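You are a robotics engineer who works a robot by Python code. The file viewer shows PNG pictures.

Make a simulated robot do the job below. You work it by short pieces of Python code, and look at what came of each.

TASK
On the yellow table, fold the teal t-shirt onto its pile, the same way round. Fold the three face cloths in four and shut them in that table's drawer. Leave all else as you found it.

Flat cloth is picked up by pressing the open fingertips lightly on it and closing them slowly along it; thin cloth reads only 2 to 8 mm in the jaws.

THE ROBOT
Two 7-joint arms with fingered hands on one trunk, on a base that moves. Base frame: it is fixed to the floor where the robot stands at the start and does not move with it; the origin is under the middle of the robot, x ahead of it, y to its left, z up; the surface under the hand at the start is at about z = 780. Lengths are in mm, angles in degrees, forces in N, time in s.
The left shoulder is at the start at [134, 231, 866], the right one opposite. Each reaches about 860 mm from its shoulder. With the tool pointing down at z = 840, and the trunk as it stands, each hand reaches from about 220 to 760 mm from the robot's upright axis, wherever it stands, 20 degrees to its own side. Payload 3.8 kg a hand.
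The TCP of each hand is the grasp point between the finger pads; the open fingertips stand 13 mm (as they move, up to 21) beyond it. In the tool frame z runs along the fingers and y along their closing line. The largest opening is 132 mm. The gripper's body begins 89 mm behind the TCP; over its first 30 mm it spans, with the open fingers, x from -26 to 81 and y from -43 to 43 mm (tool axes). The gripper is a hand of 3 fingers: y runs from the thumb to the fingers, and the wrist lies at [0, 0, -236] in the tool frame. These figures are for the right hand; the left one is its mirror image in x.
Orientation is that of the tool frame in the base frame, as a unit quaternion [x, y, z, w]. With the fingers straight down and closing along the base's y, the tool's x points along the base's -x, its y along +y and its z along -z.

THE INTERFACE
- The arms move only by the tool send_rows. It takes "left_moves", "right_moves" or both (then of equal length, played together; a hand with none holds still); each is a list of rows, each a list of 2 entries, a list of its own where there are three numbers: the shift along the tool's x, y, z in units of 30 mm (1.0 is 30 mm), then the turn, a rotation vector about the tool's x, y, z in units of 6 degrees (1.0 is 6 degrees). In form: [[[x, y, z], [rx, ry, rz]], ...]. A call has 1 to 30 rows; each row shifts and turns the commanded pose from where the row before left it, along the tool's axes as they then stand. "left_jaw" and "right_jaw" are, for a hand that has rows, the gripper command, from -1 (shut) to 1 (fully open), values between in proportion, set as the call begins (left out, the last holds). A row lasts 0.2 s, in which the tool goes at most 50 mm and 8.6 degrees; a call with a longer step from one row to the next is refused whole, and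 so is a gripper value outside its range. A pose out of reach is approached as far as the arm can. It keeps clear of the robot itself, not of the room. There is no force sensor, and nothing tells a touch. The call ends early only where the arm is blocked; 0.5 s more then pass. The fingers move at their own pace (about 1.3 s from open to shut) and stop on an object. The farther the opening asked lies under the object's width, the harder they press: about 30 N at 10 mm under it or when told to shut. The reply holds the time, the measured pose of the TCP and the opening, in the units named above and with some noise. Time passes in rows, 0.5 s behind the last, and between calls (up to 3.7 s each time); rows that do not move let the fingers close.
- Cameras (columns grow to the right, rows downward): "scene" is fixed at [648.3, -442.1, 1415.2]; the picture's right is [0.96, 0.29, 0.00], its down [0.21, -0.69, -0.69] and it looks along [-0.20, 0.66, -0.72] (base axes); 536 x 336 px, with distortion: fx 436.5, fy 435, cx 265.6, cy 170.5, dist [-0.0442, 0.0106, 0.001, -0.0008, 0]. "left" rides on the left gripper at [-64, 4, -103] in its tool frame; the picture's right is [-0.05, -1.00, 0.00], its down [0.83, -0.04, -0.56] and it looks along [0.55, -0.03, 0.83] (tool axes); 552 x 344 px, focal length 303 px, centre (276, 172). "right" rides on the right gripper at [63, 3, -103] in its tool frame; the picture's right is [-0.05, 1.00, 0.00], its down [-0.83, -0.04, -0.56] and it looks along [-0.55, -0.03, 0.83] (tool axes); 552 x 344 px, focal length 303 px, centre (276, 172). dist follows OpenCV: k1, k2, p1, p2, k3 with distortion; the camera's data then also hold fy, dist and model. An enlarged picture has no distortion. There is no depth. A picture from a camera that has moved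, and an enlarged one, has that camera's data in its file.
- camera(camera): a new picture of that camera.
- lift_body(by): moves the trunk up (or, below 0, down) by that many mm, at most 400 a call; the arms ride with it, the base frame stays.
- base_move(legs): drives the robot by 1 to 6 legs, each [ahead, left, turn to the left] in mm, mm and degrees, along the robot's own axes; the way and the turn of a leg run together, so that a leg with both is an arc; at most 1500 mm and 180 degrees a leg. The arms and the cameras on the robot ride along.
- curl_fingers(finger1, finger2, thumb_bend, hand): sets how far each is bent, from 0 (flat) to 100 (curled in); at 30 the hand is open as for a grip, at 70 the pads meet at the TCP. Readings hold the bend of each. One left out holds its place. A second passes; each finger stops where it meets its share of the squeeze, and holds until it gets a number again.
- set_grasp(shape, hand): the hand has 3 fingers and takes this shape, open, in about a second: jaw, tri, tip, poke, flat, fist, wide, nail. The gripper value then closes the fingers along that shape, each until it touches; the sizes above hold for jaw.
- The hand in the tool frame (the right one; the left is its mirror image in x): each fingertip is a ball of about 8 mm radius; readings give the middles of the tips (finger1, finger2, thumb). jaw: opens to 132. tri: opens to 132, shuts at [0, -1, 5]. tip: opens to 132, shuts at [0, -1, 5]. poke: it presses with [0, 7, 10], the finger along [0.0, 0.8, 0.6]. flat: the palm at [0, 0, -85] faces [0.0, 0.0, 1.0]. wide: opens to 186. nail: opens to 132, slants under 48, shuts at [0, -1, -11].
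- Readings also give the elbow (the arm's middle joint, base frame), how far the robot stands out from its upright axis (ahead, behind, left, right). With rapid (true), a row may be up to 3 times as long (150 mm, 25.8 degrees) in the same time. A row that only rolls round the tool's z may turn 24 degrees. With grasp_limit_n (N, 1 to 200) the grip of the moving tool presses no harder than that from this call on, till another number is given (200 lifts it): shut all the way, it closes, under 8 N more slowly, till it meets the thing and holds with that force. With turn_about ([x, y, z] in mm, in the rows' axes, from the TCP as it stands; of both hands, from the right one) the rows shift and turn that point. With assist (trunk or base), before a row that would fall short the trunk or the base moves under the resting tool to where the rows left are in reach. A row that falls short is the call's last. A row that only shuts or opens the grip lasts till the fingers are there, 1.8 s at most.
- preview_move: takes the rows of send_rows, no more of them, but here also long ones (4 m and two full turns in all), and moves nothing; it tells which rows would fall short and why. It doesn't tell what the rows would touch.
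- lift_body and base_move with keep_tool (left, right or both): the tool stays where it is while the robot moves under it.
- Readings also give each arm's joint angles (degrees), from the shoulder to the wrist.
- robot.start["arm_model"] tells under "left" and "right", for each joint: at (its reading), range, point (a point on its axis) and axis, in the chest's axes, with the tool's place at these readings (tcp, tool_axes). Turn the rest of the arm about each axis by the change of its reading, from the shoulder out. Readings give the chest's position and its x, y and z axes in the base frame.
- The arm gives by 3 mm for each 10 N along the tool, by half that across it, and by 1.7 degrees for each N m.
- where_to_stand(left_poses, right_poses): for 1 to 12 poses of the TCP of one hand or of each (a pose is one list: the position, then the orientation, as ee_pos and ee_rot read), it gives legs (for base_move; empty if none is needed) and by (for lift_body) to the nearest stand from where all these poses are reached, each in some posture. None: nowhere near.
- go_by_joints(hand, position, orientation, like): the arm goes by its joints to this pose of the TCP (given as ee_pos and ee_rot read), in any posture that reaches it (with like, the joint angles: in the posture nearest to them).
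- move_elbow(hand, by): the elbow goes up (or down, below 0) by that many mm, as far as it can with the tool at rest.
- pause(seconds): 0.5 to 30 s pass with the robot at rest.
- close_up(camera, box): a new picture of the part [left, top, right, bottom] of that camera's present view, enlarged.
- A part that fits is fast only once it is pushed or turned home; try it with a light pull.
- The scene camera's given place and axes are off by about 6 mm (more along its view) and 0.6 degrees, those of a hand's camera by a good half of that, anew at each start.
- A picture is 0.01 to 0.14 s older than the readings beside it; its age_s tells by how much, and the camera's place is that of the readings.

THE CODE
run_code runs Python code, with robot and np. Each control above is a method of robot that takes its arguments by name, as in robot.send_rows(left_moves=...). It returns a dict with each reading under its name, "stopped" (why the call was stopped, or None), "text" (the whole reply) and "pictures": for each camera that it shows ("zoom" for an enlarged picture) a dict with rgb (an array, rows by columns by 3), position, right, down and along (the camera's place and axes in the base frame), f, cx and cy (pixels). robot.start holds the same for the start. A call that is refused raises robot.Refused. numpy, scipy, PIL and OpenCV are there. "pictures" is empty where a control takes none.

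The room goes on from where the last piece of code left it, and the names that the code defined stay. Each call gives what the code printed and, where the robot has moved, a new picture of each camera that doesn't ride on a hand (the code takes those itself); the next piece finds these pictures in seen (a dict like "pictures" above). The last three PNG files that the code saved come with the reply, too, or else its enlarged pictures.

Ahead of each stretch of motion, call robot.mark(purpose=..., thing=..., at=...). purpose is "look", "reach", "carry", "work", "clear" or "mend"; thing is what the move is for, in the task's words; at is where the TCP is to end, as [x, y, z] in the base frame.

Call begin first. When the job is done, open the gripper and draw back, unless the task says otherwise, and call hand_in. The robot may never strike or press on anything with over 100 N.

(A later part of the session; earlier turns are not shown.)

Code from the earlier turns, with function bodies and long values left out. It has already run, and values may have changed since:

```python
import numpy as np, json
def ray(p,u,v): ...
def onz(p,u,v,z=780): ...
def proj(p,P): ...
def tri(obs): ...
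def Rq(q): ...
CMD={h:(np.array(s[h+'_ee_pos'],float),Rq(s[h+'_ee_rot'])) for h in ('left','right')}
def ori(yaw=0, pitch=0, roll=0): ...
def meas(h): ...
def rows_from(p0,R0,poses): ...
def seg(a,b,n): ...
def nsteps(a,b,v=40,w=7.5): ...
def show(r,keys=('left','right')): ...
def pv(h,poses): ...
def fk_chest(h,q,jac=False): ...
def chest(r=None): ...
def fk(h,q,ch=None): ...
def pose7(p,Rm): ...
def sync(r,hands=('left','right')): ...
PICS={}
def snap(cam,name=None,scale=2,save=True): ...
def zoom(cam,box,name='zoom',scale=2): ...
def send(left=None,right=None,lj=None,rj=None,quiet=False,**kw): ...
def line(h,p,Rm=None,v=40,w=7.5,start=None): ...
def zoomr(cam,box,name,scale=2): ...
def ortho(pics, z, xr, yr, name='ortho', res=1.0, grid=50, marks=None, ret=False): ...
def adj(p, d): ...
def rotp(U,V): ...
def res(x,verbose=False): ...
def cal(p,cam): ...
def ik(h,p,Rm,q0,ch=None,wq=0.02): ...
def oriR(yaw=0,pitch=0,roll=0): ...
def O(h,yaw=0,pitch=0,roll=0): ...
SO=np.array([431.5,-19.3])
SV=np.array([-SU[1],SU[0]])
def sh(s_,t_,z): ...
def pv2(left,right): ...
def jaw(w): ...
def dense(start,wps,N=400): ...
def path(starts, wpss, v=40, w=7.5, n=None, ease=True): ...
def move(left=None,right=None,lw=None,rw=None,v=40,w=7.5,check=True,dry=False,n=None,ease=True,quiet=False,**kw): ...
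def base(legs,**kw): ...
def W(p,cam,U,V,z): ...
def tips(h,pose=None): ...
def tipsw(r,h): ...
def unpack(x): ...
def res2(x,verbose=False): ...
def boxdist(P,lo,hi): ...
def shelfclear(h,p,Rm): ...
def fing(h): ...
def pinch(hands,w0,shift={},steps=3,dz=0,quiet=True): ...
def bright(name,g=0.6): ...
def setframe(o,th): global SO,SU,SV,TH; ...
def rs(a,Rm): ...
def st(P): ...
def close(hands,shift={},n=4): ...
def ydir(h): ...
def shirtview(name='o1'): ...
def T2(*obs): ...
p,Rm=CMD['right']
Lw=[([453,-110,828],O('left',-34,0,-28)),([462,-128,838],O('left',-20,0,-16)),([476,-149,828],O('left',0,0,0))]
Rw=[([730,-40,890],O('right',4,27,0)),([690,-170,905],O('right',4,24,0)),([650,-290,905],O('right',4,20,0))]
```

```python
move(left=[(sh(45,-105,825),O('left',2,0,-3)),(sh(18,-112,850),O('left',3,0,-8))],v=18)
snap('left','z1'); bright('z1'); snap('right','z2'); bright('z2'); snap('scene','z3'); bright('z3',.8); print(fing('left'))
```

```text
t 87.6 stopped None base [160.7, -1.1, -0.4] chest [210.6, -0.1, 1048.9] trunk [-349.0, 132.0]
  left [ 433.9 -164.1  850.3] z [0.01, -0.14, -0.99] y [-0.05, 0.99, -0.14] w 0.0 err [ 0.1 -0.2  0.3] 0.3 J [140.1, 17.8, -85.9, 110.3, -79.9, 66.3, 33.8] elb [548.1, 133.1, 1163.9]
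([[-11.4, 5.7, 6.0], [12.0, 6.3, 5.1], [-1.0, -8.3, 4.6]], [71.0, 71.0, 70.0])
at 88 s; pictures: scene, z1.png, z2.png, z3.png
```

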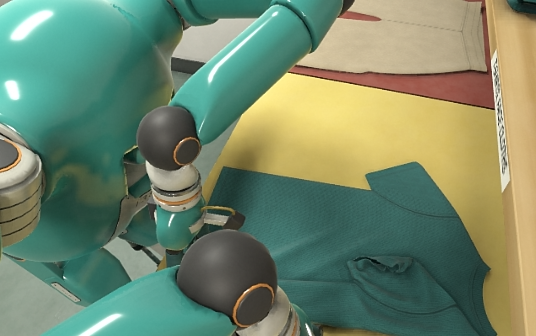

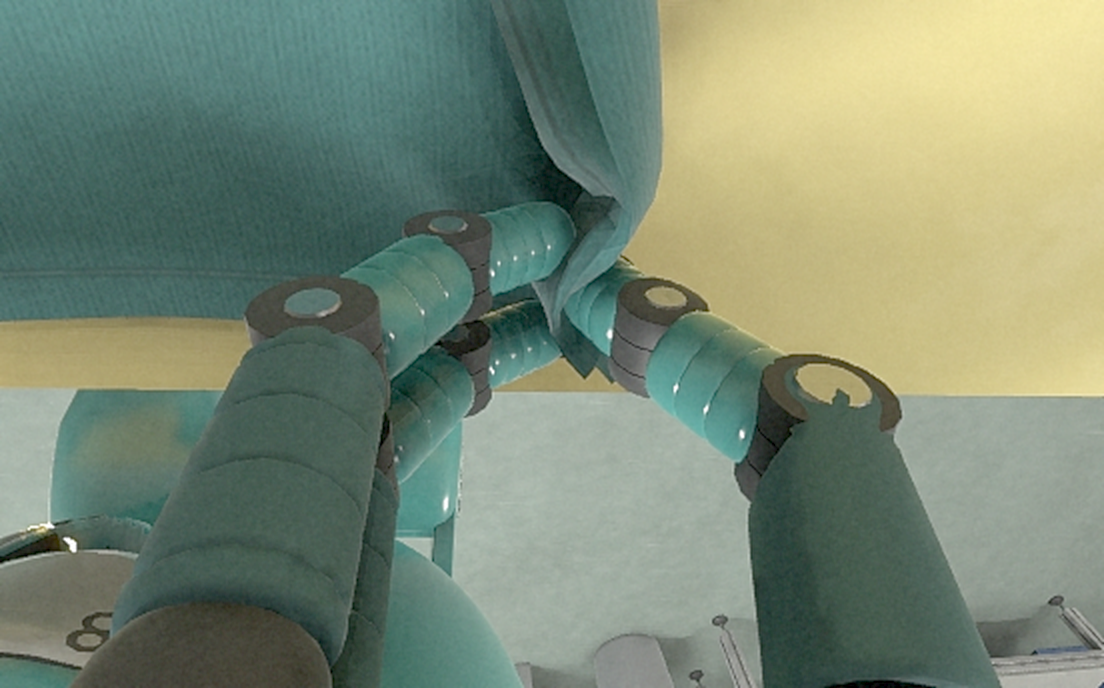

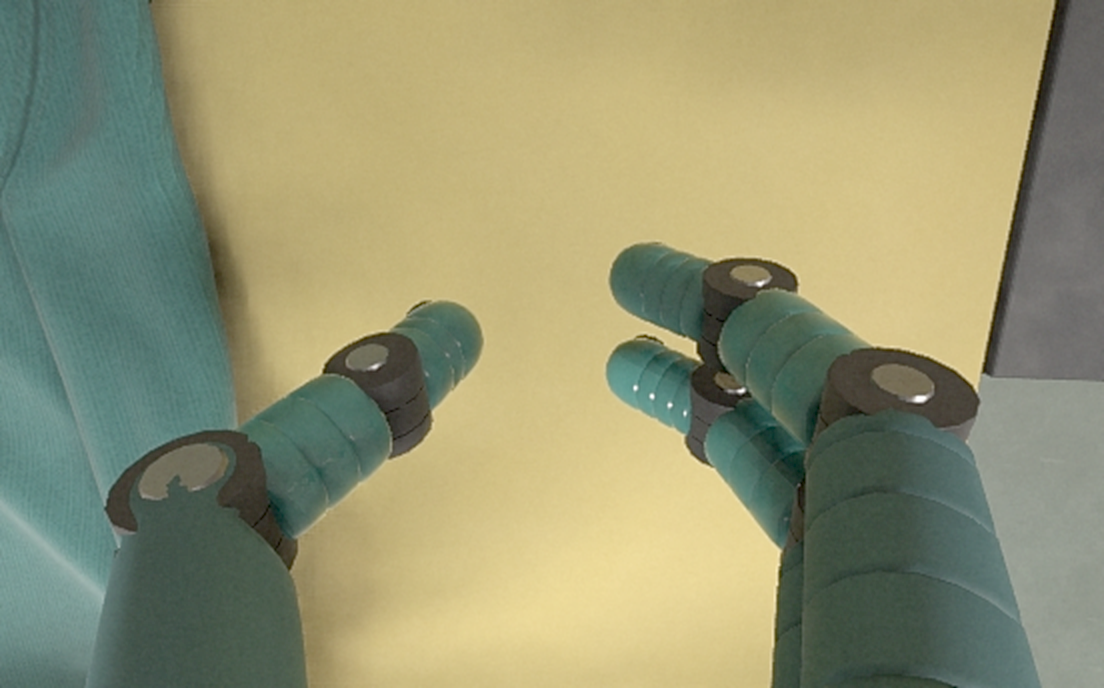

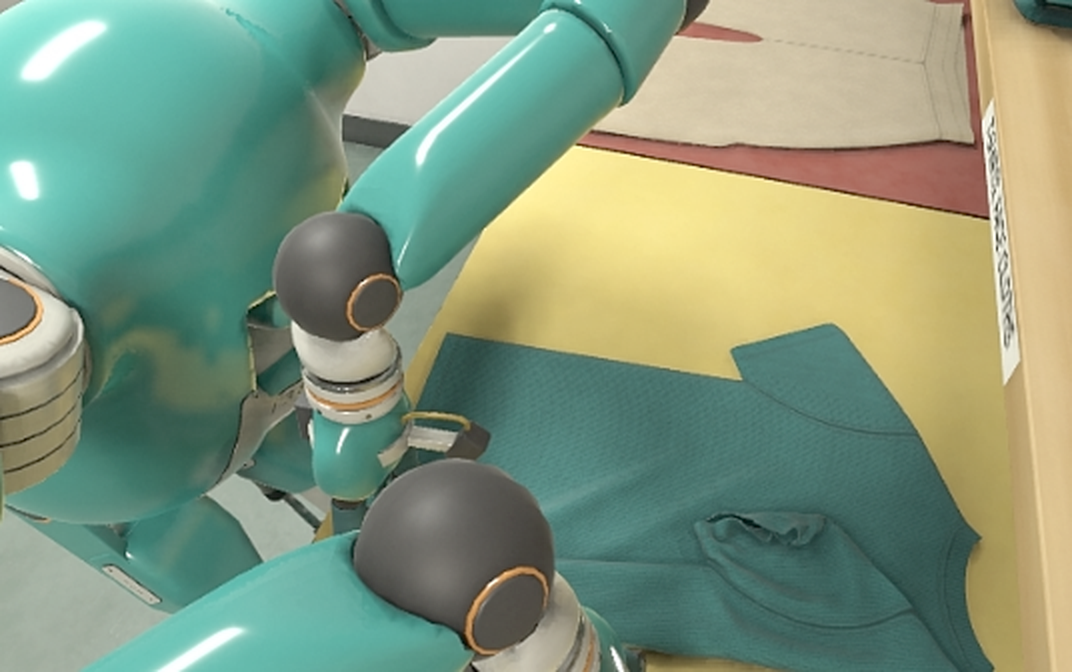

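```python
Sx=PICS['z3']
hl=W(Sx,'scene',447,333,784); al=W(Sx,'scene',743,380,784); nl=W(Sx,'scene',980,539,784); print(hl,al,nl,W(Sx,'scene',833,323,784),W(Sx,'scene',730,349,784))
th=np.degrees(np.arctan2(al[1]-hl[1],al[0]-hl[0])); print(th)
setframe([0,0],th-0.4); setframe(hl[:2]-SV*182.5,th-0.4); print(SO,st(al),st(nl),st(CMD['left'][0]))
for U,V in ((150,0),(215,270),(237,420)): print(st(W(PICS['z2'],'right',U,V,795)))
```

```text
[380. 111. 784.] [673.9 135.  784. ] [887.2  17.3 784. ] [752.1 239.3 784. ] [656.1 172.1 784. ]
4.658076941232993
[393.6 -70.9] [294.9 184.6] [498.8  51.4] [ 33.3 -95.7]
[ 343.1 -101.3]
[ 247.2 -107.7]
[ 185.4 -106.1]
at 88 s; pictures: none, as the robot has not moved
```

```python
robot.mark(purpose='work',thing="the t-shirt's right side",at=sh(32,-42,818).tolist())
move(left=[(sh(33,-66,840),O('left',4,0,-20)),(sh(32,-42,818),O('left',4,0,-30))],v=15)
snap('left','z1'); bright('z1'); p=snap('right','z2'); bright('z2'); print(fing('left'))
```

```text
t 89.6 stopped None base [160.7, -1.2, -0.4] chest [210.6, -0.3, 1048.9] trunk [-349.0, 132.0]
  left [ 428.1 -110.2  818.5] z [0.04, -0.5, -0.86] y [-0.06, 0.86, -0.5] w 0.0 err [-0.5  0.3  0.5] 0.3 J [127.1, 35.5, -91.6, 137.9, -118.6, 52.7, 55.5] elb [577.0, 246.1, 1113.1]
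([[-12.2, 4.8, 6.2], [11.8, 5.0, 4.2], [-1.0, -8.3, 4.6]], [71.0, 71.0, 70.0])
at 90 s; pictures: scene, z1.png, z2.png
```

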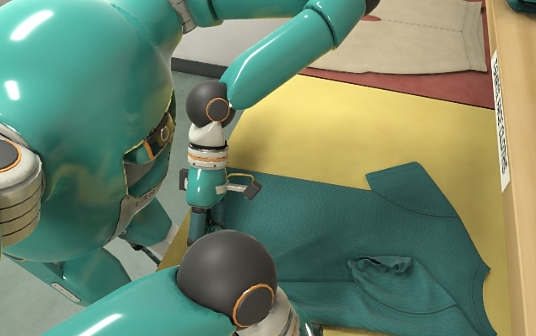

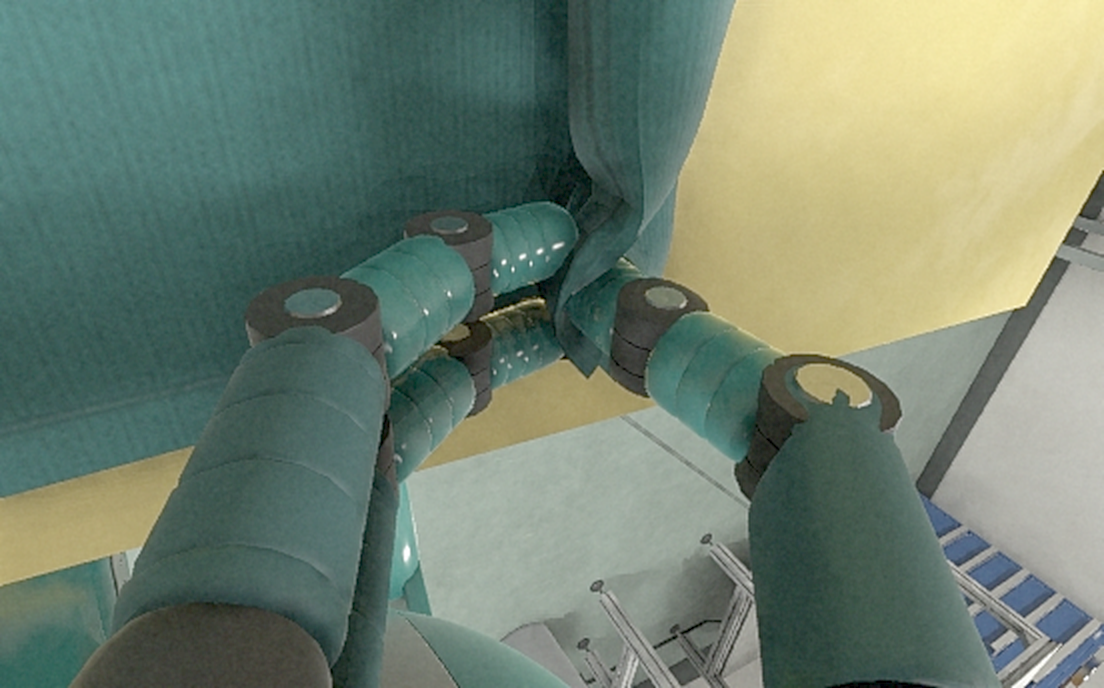

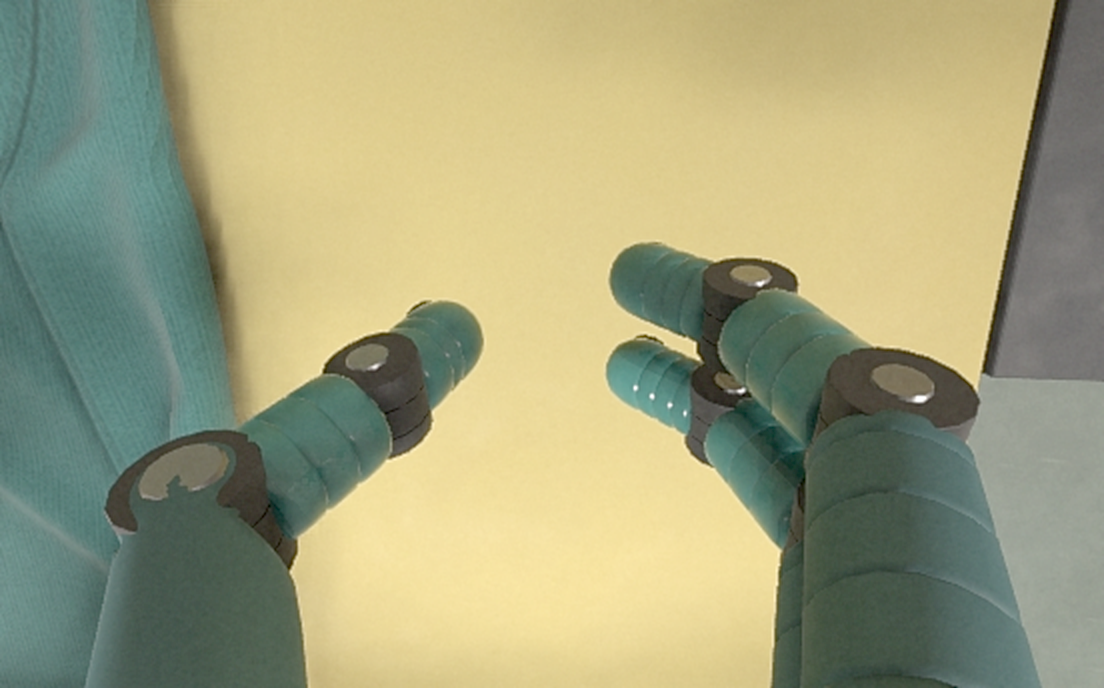

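```python
for U,V in ((735,0),(668,270),(0,498),(190,448)): print(st(W(PICS['z1'],'left',U,V,790)))
robot.mark(purpose='clear',thing="the t-shirt's right hem corner",at=sh(40,30,870).tolist())
p,Rm=CMD['left']
send(left=[(p,Rm),(sh(32,-30,815),O('left',4,0,-22)),(sh(32,-10,810),O('left',4,0,-14)),(sh(32,12,807),O('left',4,0,-7)),(sh(32,30,807),O('left',4,0,0)),(sh(45,36,840),O('left',4,2,0)),(sh(75,36,875),O('left',4,6,0))],lj=jaw(26))
snap('left','z1'); bright('z1'); p=snap('right','z2'); bright('z2'); snap('scene','z3'); bright('z3',.8)
```

```text
[  85.1 -101. ]
[ 14.9 -94.5]
[ 0.3 68.8]
[-0.6 36. ]
t 92.2 stopped None base [160.7, -1.2, -0.4] chest [210.8, -0.1, 1048.6] trunk [-349.0, 132.0]
  left [465.7 -29.1 875.6] z [0.1, 0.0, -0.99] y [-0.07, 1.0, -0.0] w 26.5 err [0.  0.4 0.6] 0.3 J [145.5, 36.8, -90.1, 128.4, -76.2, 70.8, 32.8] elb [543.0, 230.9, 1214.0]
at 92 s; pictures: scene, z1.png, z2.png, z3.png
```

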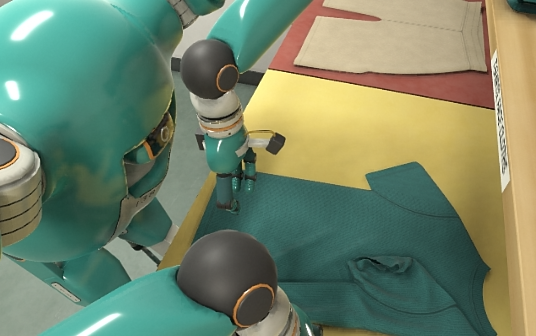

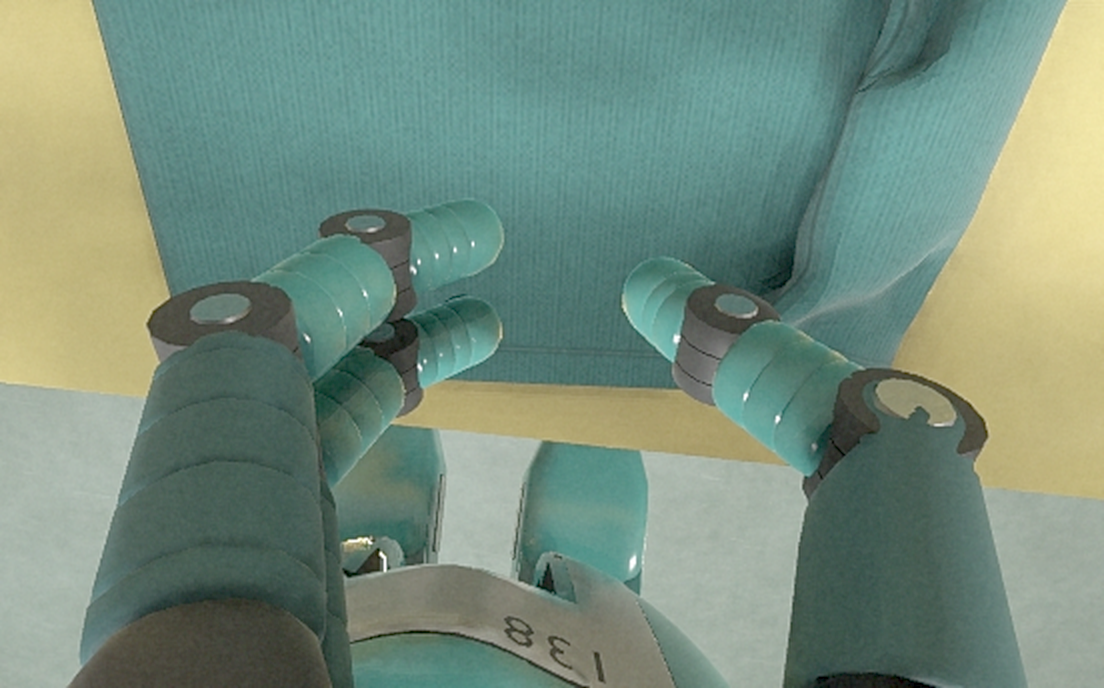

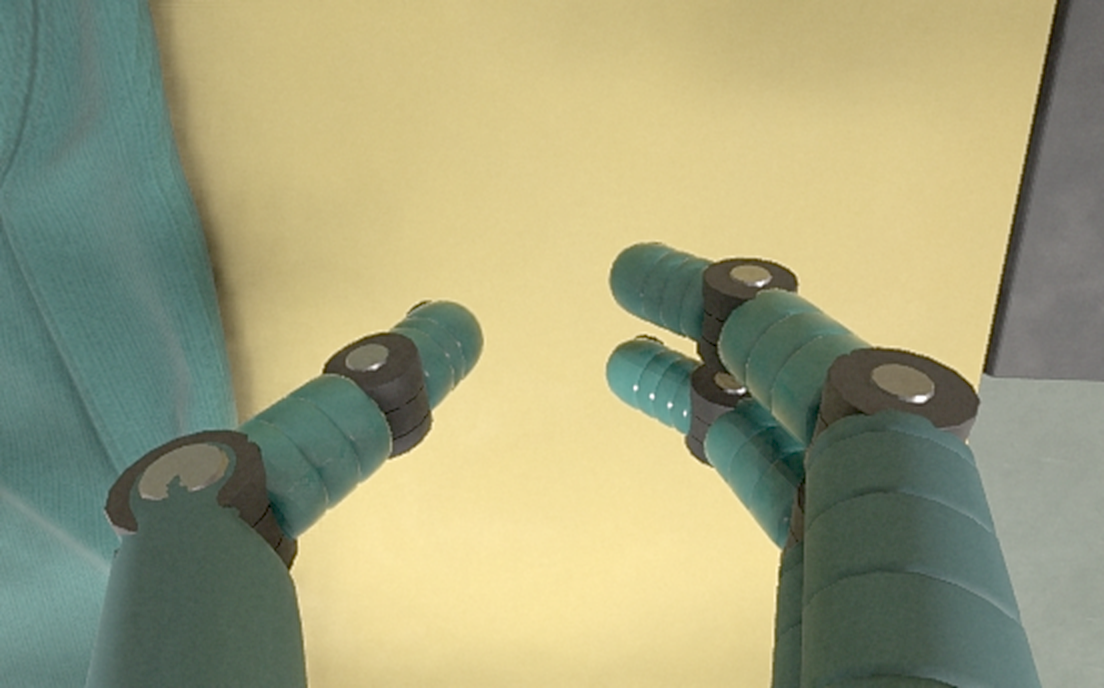

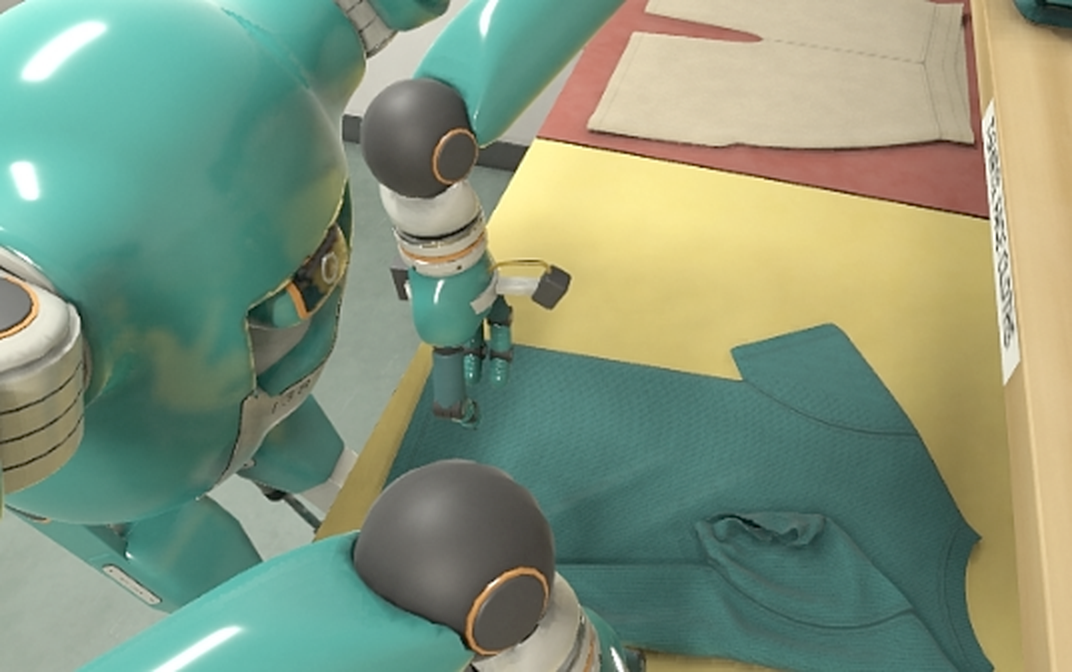

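```python
robot.mark(purpose='reach',thing="the t-shirt's left sleeve and hem corner",at=[742,203,835])
base([[-40,-62,0]])
Lw=[([590,90,890],O('left',-3,14)),([742,200,838],O('left',-10,10,2))]
Rw=[([500,-170,900],O('right',20,8)),([409,84,835],O('right',49,0))]
move(Lw,Rw,dry=True)
RR=O('right',49,0)
print(pv2(Lw+[(sh(356,195,860),O('left',0,24,5)),(sh(360,97,905),O('left',3,30,12)),(sh(360,-30,825),O('left',4,24,28))],Rw+[(sh(42,140,818),rs(8,RR)),(sh(42,100,846),rs(20,RR)),(sh(42,54,816),rs(38,RR))]))
```

```text
t 93.8 stopped None base [123.7, -62.8, 0.1] chest [170.7, -61.7, 1048.6] trunk [-349.0, 132.0]
  left [425.4 -90.8 875.3] z [0.11, 0.01, -0.99] y [-0.07, 1.0, -0.0] w 26.5 err [0. 0. 0.] 0.0 J [145.6, 36.7, -90.1, 128.5, -76.4, 70.8, 33.0] elb [503.1, 169.1, 1214.0]
  right [ 609.5 -351.7  905.1] z [0.34, 0.03, -0.94] y [0.07, -1.0, -0.0] w 25.7 err [0. 0. 0.] 0.0 J [107.0, 98.5, -66.3, 127.8, -90.7, 76.2, -36.4] elb [336.9, -588.0, 1127.0]
stands out [530.0, 280.0, 310.0, 600.0]
PREVIEW 15 rows: every row is in reach
every row is in reach
at 94 s; pictures: scene
```

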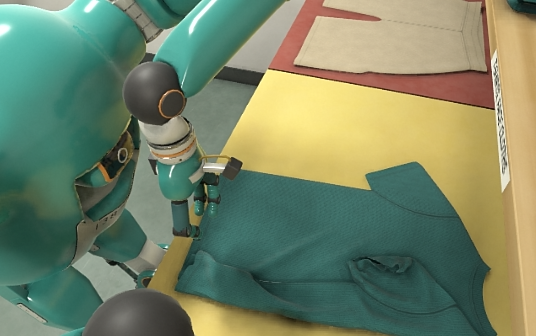

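```python
shirtview()
move(Lw,Rw,lw=30,rw=36,v=42)
snap('left','z1'); bright('z1'); p=snap('right','z2'); bright('z2')
```

```text
t 97.1 stopped None base [123.5, -63.0, 0.1] chest [169.8, -62.1, 1053.0] trunk [-349.0, 132.0]
  left [742.2 200.3 837. ] z [0.18, 0.01, -0.98] y [0.17, 0.99, 0.03] w 30.0 err [ 0.2  0.3 -1. ] 0.2 J [123.8, 71.0, -98.9, 88.9, -82.2, 68.6, -56.3] elb [462.9, 369.0, 1135.1]
  right [408.4  84.4 835.4] z [-0.0, 0.0, -1.0] y [0.75, -0.66, -0.0] w 34.3 err [-0.6  0.4  0.4] 0.3 J [124.3, 13.1, -75.7, 104.6, -86.9, 88.2, -21.0] elb [523.0, -192.0, 1079.0]
at 97 s; pictures: scene, o1.png, z1.png, z2.png
```

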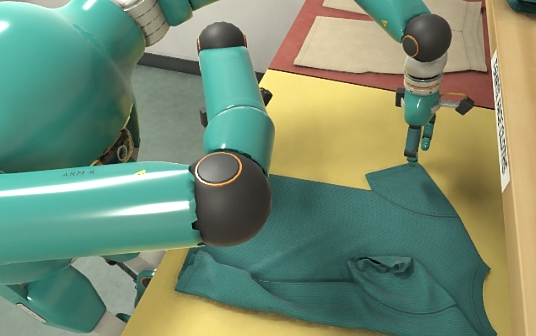

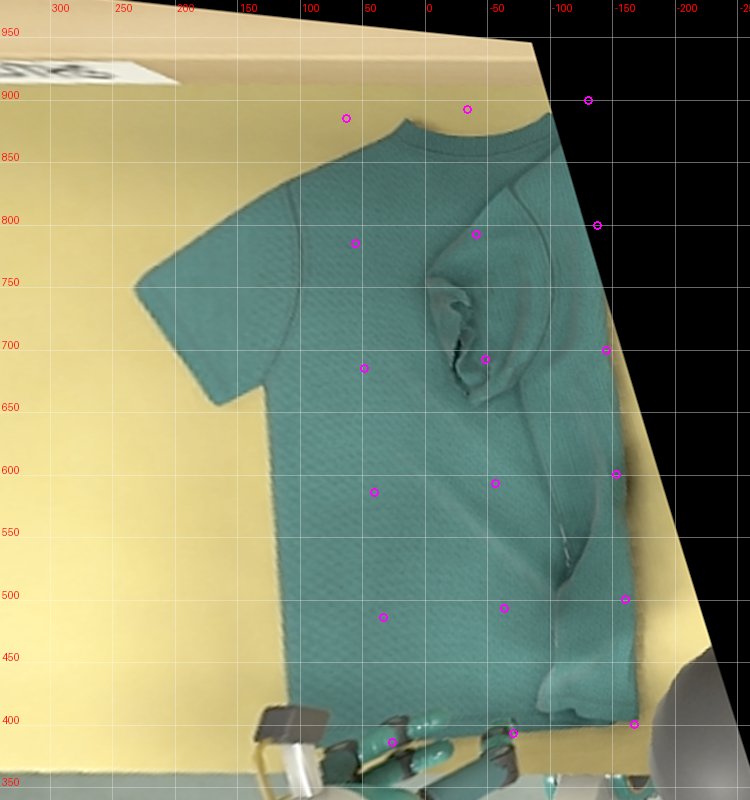

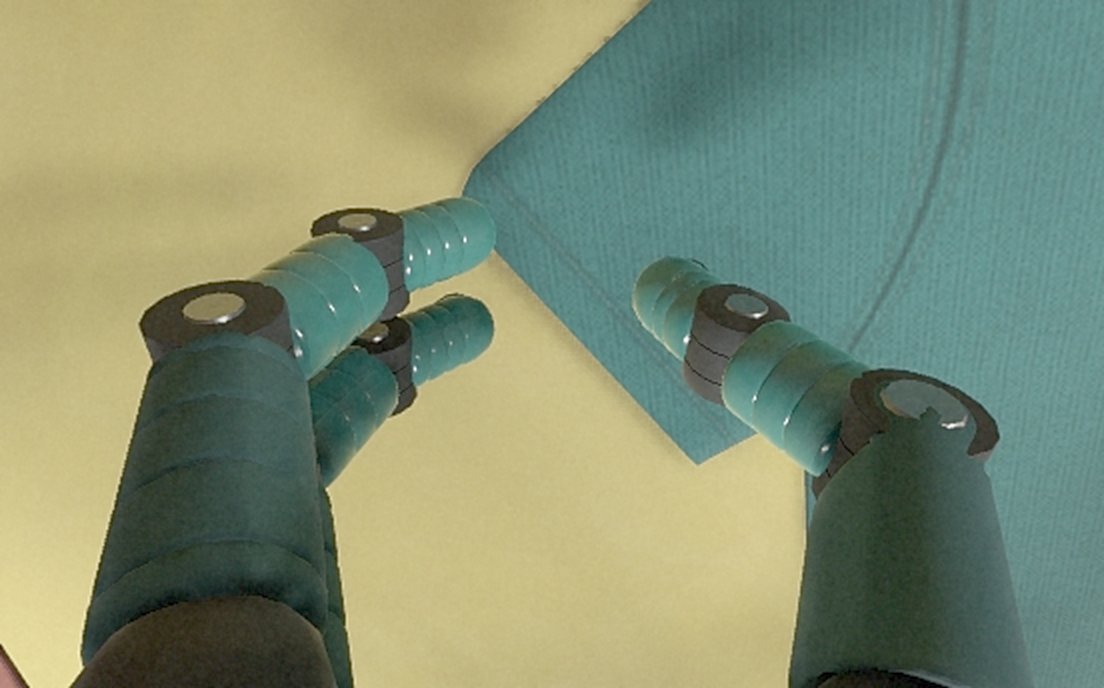

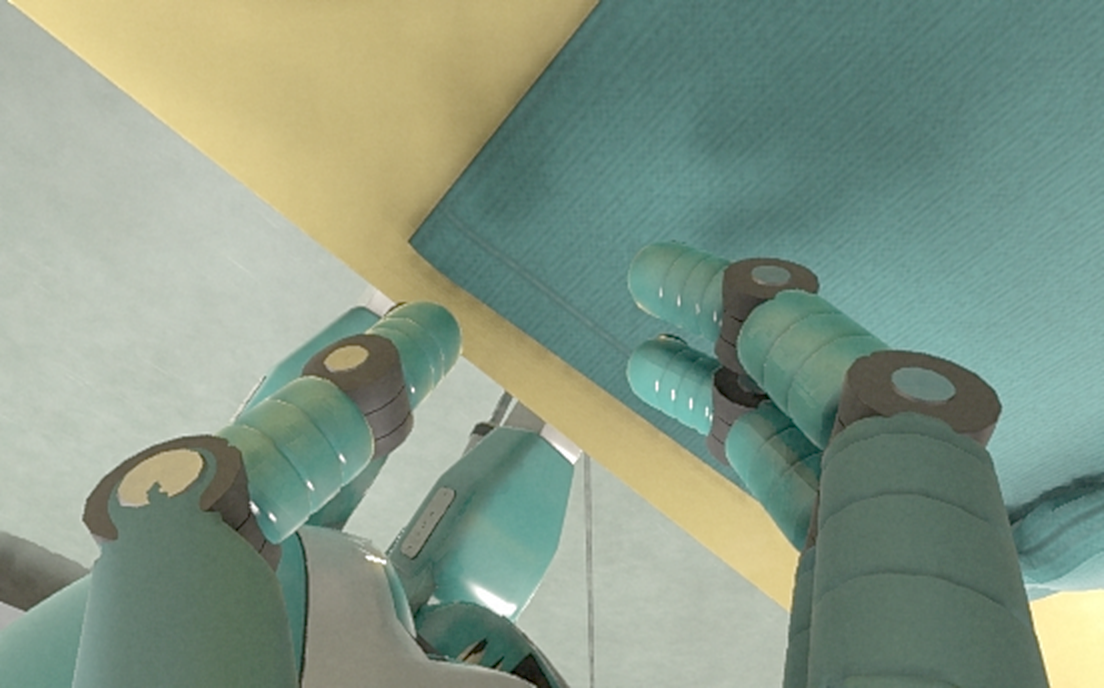

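```python
tip=W(PICS['z1'],'left',465,182,784); cor=W(PICS['z2'],'right',409,241,784); print(tip,cor,W(PICS['z1'],'left',697,464,784),W(PICS['z2'],'right',600,0,784),W(PICS['z2'],'right',10,0,781),W(PICS['z2'],'right',790,612,781))
yl=O('left',-8,0).apply([0,1,0]); yr=O('right',49,0).apply([0,1,0])
gl=tip-yl*(13+23); gl[2]=793.3
gr=cor+yr*(11+25); gr[2]=793.8
print(gl,gr)
move(left=[(gl,O('left',-8,7,2))],right=[(gr,O('right',49,0))],v=16)
snap('left','z1'); bright('z1'); p=snap('right','z2'); bright('z2')
```

```text
[761.9 228.5 784. ] [378.9 110.1 784. ] [660.2 165.6 784. ] [457.2 117.4 784. ] [358.2 212.1 781. ] [ 359.2 -125.9  781. ]
[756.9 192.9 793.3] [406.1  86.5 793.8]
t 98.4 stopped None base [123.5, -63.0, 0.1] chest [169.4, -62.3, 1053.1] trunk [-354.0, 128.0]
  left [757.  192.7 795. ] z [0.13, 0.02, -0.99] y [0.14, 0.99, 0.03] w 30.4 err [ 0.1 -0.2  1.7] 0.1 J [119.4, 64.5, -99.1, 80.6, -81.3, 67.8, -57.4] elb [485.8, 344.9, 1110.0]
  right [406.2  86.3 795.4] z [-0.0, 0.0, -1.0] y [0.75, -0.66, -0.0] w 34.7 err [ 0.1 -0.2  1.6] 0.3 J [120.9, 11.6, -79.7, 104.2, -91.5, 85.3, -20.6] elb [522.0, -189.1, 1056.1]
at 98 s; pictures: scene, z1.png, z2.png
```

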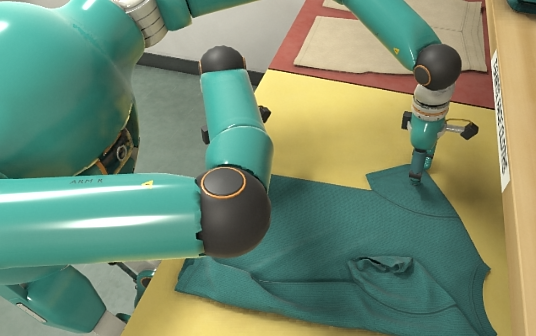

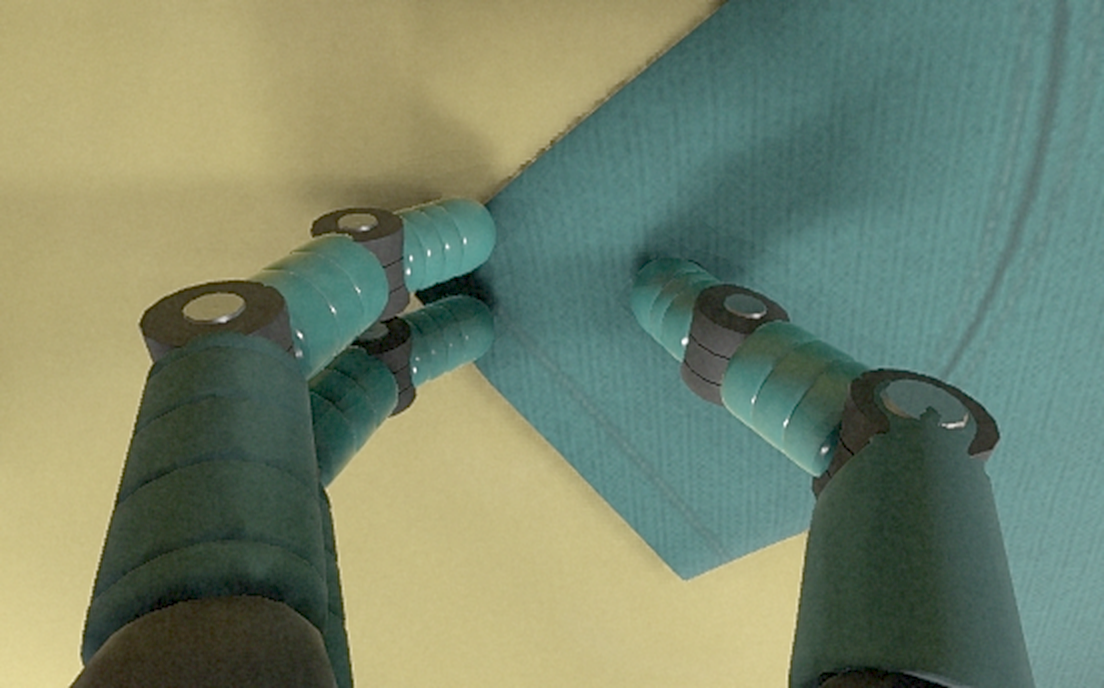

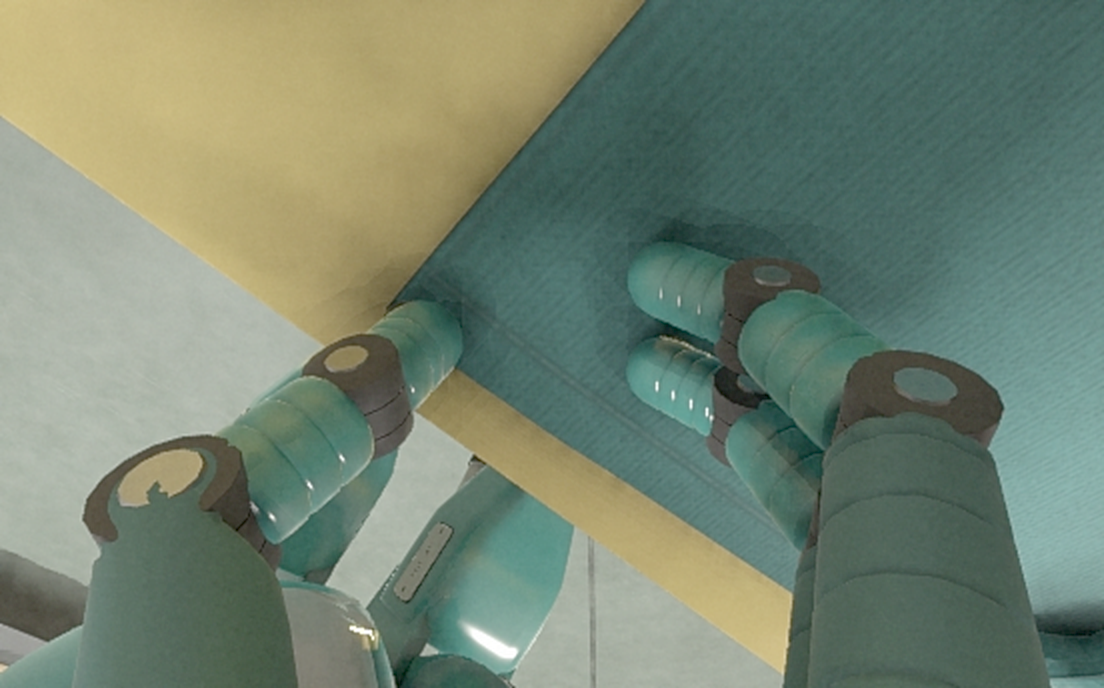

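```python
robot.mark(purpose='work',thing="the t-shirt's left side",at=[755,181,794])
close(['left','right'],{'left':-ydir('left')*11+[0,0,.4],'right':ydir('right')*13+[0,0,.4]})
snap('left','z1'); bright('z1'); p=snap('right','z2'); bright('z2'); print(st(CMD['left'][0]),st(CMD['right'][0]))
```

```text
t 99.7 stopped None base [123.6, -63.0, 0.1] chest [169.5, -62.2, 1053.0] trunk [-354.0, 128.0]
  left [755.5 181.5 795.3] z [0.13, 0.02, -0.99] y [0.14, 0.99, 0.04] w 0.0 err [ 0.1 -0.5  1.6] 0.1 J [119.7, 63.5, -98.9, 81.1, -81.7, 68.1, -55.7] elb [489.1, 340.2, 1110.0]
  right [415.9  77.9 794.9] z [-0.0, 0.0, -1.0] y [0.75, -0.66, -0.0] w 5.1 err [-0.  -0.1  0.7] 0.3 J [120.5, 13.5, -79.9, 105.0, -91.6, 85.2, -21.8] elb [526.0, -199.9, 1056.0]
left ([[-12.1, 7.0, 5.7], [12.3, 8.2, 4.9], [-0.2, -8.2, 3.6]], [71.0, 70.0, 70.0])
right ([[11.6, 9.7, 4.6], [-11.9, 11.1, 5.3], [-0.2, -11.3, 4.4]], [69.0, 68.0, 69.0])
[379.7 225.3] [ 33.3 146.8]
at 100 s; pictures: scene, z1.png, z2.png
```

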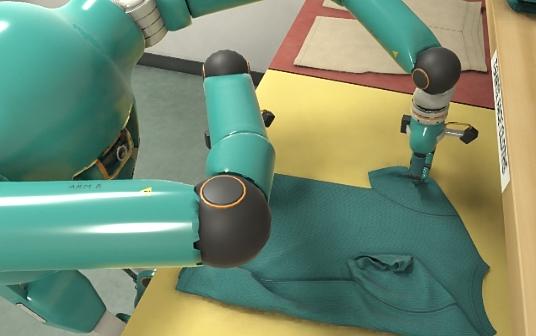

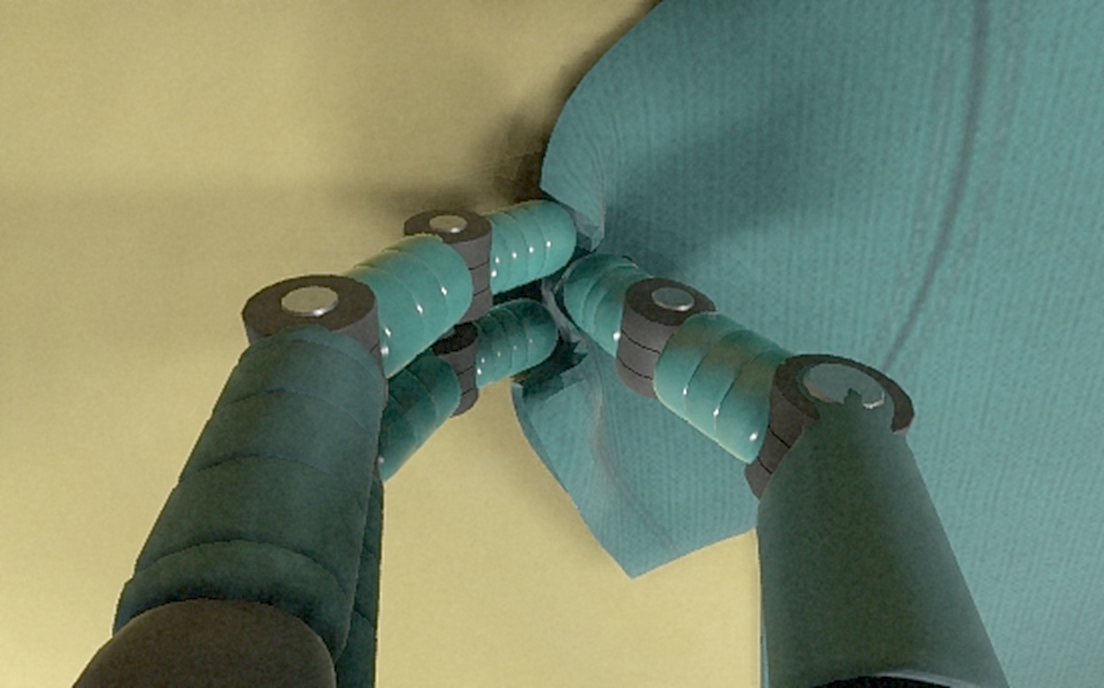

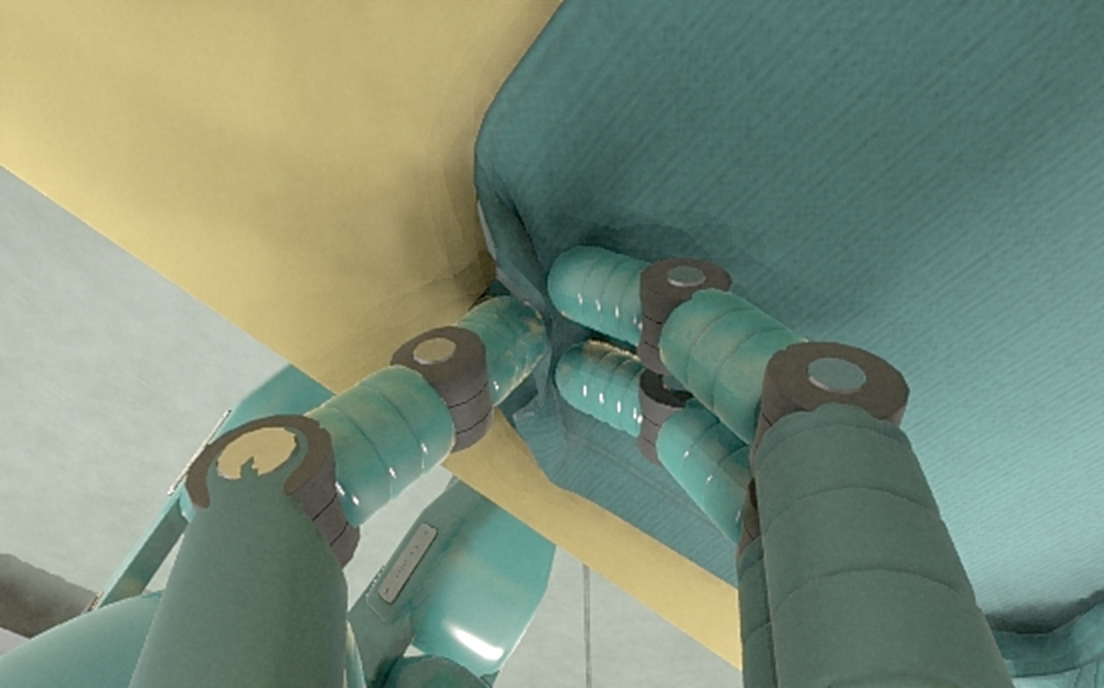

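```python
pl,Rl=CMD['left']; pr,RR=CMD['right']
send(left=[(pl+[0,0,.8],Rl)]*3,right=[(pr+[0,0,.7],RR)]*3); print(fing('left'),fing('right'))
move(left=[(sh(372,218,822),O('left',-6,13,3))],right=[(sh(38,140,814),rs(6,RR))],v=10); print(fing('left'),fing('right'))
snap('left','z1'); bright('z1'); p=snap('right','z2'); bright('z2')
```

```text
t 101.0 stopped None base [123.5, -63.0, 0.1] chest [169.6, -62.2, 1053.0] trunk [-354.0, 128.0]
  left [755.4 181.  795.5] z [0.12, 0.02, -0.99] y [0.14, 0.99, 0.04] w 0.0 err [-0. -1.  1.] 0.2 J [119.7, 63.5, -98.9, 81.1, -81.6, 68.2, -55.7] elb [489.2, 339.9, 1111.2]
  right [415.4  77.8 796.1] z [-0.0, 0.0, -1.0] y [0.75, -0.66, -0.0] w 0.0 err [-0.5 -0.2  1.2] 0.3 J [120.6, 13.6, -79.7, 105.1, -91.4, 85.3, -21.7] elb [526.0, -199.9, 1056.9]
([[-12.2, 3.6, 6.1], [11.5, 5.2, 5.5], [0.1, -6.6, 4.2]], [72.0, 71.0, 70.0]) ([[11.7, 4.7, 5.2], [-11.9, 2.7, 4.2], [0.1, -4.1, 4.8]], [71.0, 72.0, 70.0])
t 102.5 stopped None base [123.5, -63.0, 0.1] chest [170.0, -62.0, 1053.0] trunk [-354.0, 128.0]
  left [748.5 173.8 821.3] z [0.23, 0.03, -0.97] y [0.1, 0.99, 0.05] w 0.0 err [ 0.2 -0.3 -0.7] 0.2 J [122.9, 67.7, -99.2, 91.1, -88.0, 66.0, -45.3] elb [475.0, 355.8, 1128.1]
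  right [420.8  71.6 814.5] z [-0.01, 0.1, -0.99] y [0.75, -0.65, -0.07] w 0.0 err [-0.3  0.1  0.5] 0.0 J [119.5, 19.1, -77.0, 111.1, -93.0, 82.6, -21.3] elb [534.0, -231.1, 1059.9]
([[-12.2, 3.6, 6.1], [11.5, 5.2, 5.5], [0.1, -6.6, 4.2]], [72.0, 71.0, 70.0]) ([[11.9, -2.3, 2.5], [-12.1, -2.3, 2.9], [0.3, 5.9, -1.0]], [75.0, 74.0, 91.0])
at 104 s; pictures: scene, z1.png, z2.png
```

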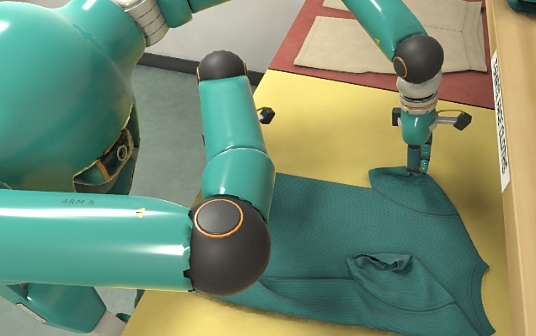

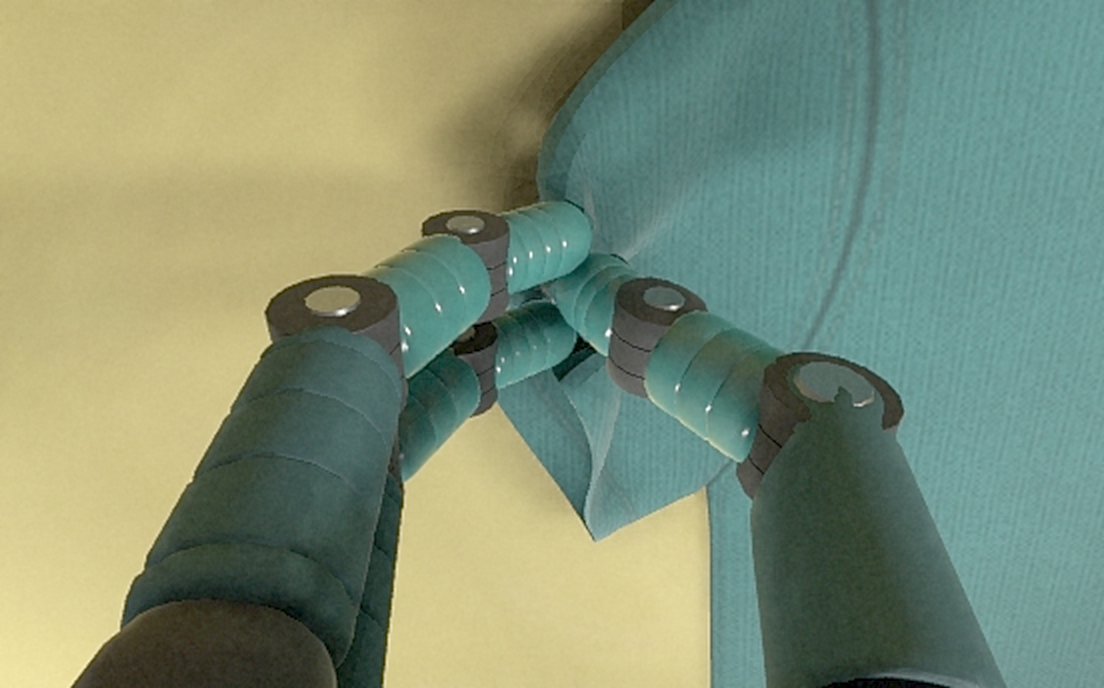

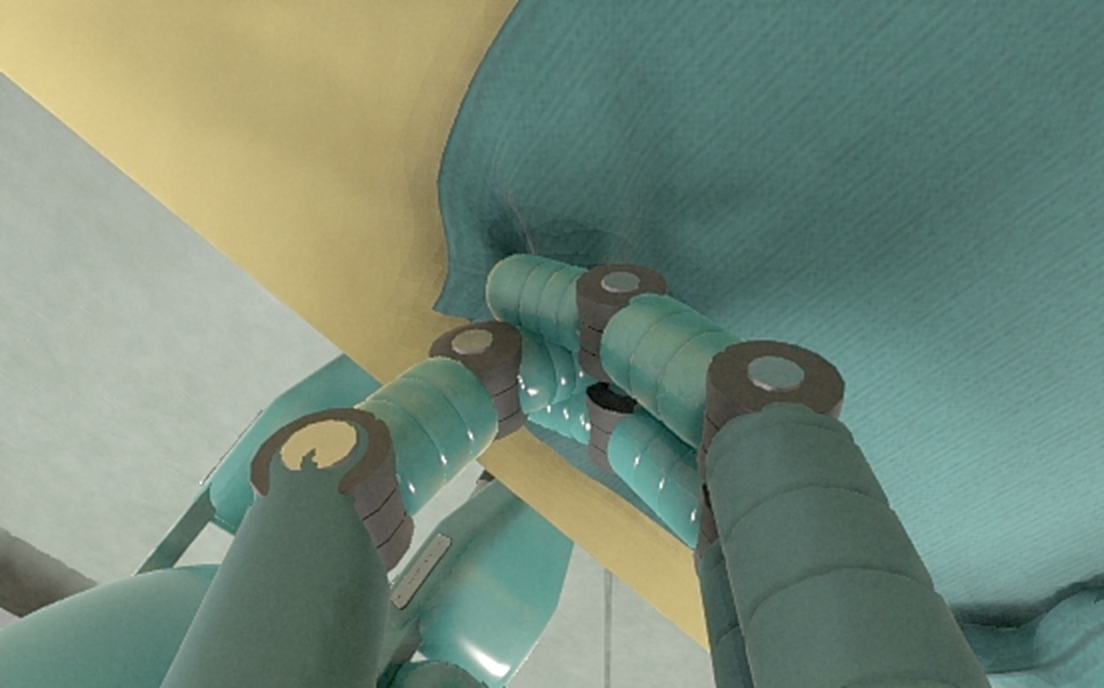

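```python
robot.mark(purpose='mend',thing="the t-shirt's left hem corner",at=[417,77,794])
send(right=[(np.array([419,75,817.]),RR)]*2,rj=jaw(46))
p=snap('right','z2'); bright('z2')
```

```text
t 104.7 stopped None base [123.6, -63.0, 0.1] chest [170.0, -62.1, 1053.0] trunk [-354.0, 128.0]
  right [418.7  74.8 818.1] z [0.0, -0.0, -1.0] y [0.75, -0.66, 0.0] w 35.5 err [-0.3 -0.2  1.1] 0.1 J [122.4, 14.8, -77.6, 105.6, -89.0, 87.0, -22.0] elb [527.0, -203.0, 1069.8]
at 105 s; pictures: scene, z2.png
```

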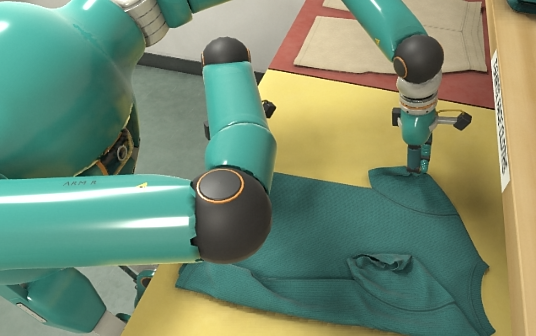

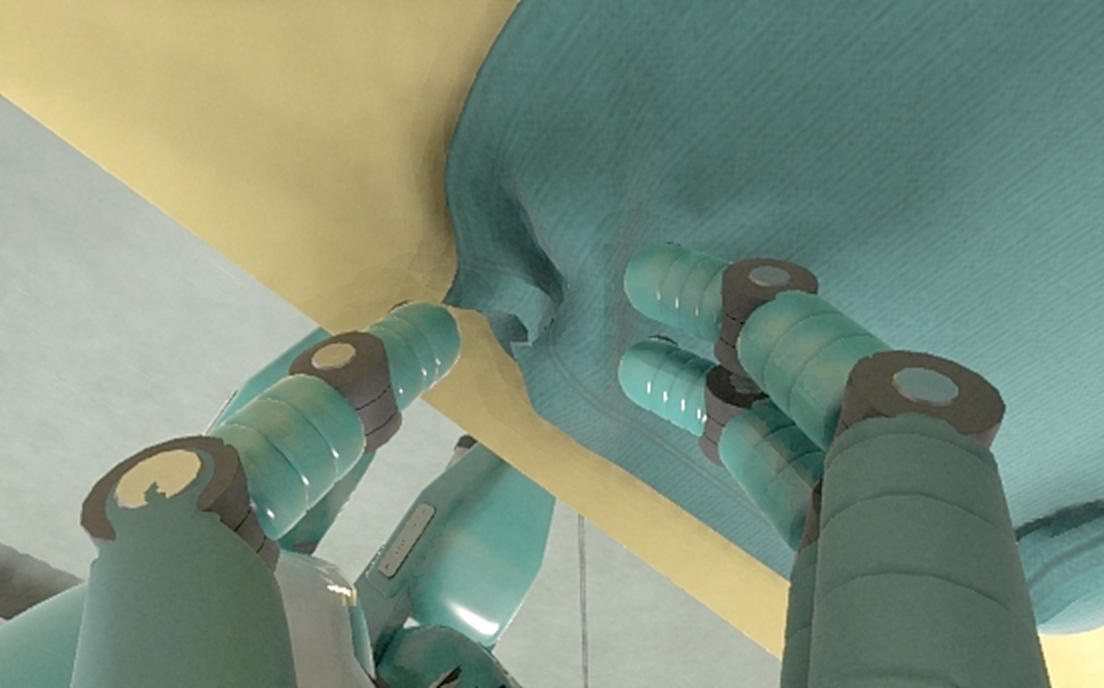

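```python
cor=W(PICS['z2'],'right',445,303,784); print(cor,W(PICS['z2'],'right',560,295,795))
gr=cor+yr*(7+30); gr[2]=793.6; print(gr)
move(right=[(gr+[0,0,14],RR),(gr,RR)],v=12)
p=snap('right','z1'); bright('z1')
close(['right'],{'right':ydir('right')*14+[0,0,.6]},n=5)
p=snap('right','z2'); bright('z2')
```

```text
[390.9  85.1 784. ] [418.7  70.  795. ]
[418.8  60.9 793.6]
t 109.8 stopped None base [123.6, -63.0, 0.1] chest [169.7, -62.1, 1053.0] trunk [-354.0, 128.0]
  right [418.9  60.9 795.4] z [0.0, -0.0, -1.0] y [0.75, -0.66, 0.0] w 45.2 err [0.1 0.  1.8] 0.1 J [119.9, 16.3, -79.9, 108.4, -91.9, 85.5, -21.2] elb [530.1, -215.1, 1057.1]
t 112.4 stopped None base [123.6, -63.0, 0.1] chest [169.9, -62.1, 1053.0] trunk [-354.0, 128.0]
  right [429.8  50.9 795.1] z [0.0, -0.0, -1.0] y [0.75, -0.66, 0.0] w 10.5 err [ 0.4 -0.8  0.9] 0.3 J [119.4, 18.5, -80.0, 109.1, -91.9, 85.4, -22.8] elb [533.1, -228.1, 1056.9]
right ([[11.1, 13.9, 5.2], [-11.4, 13.6, 4.7], [0.3, -13.8, 3.8]], [66.0, 66.0, 67.0])
at 112 s; pictures: scene, z1.png, z2.png
```

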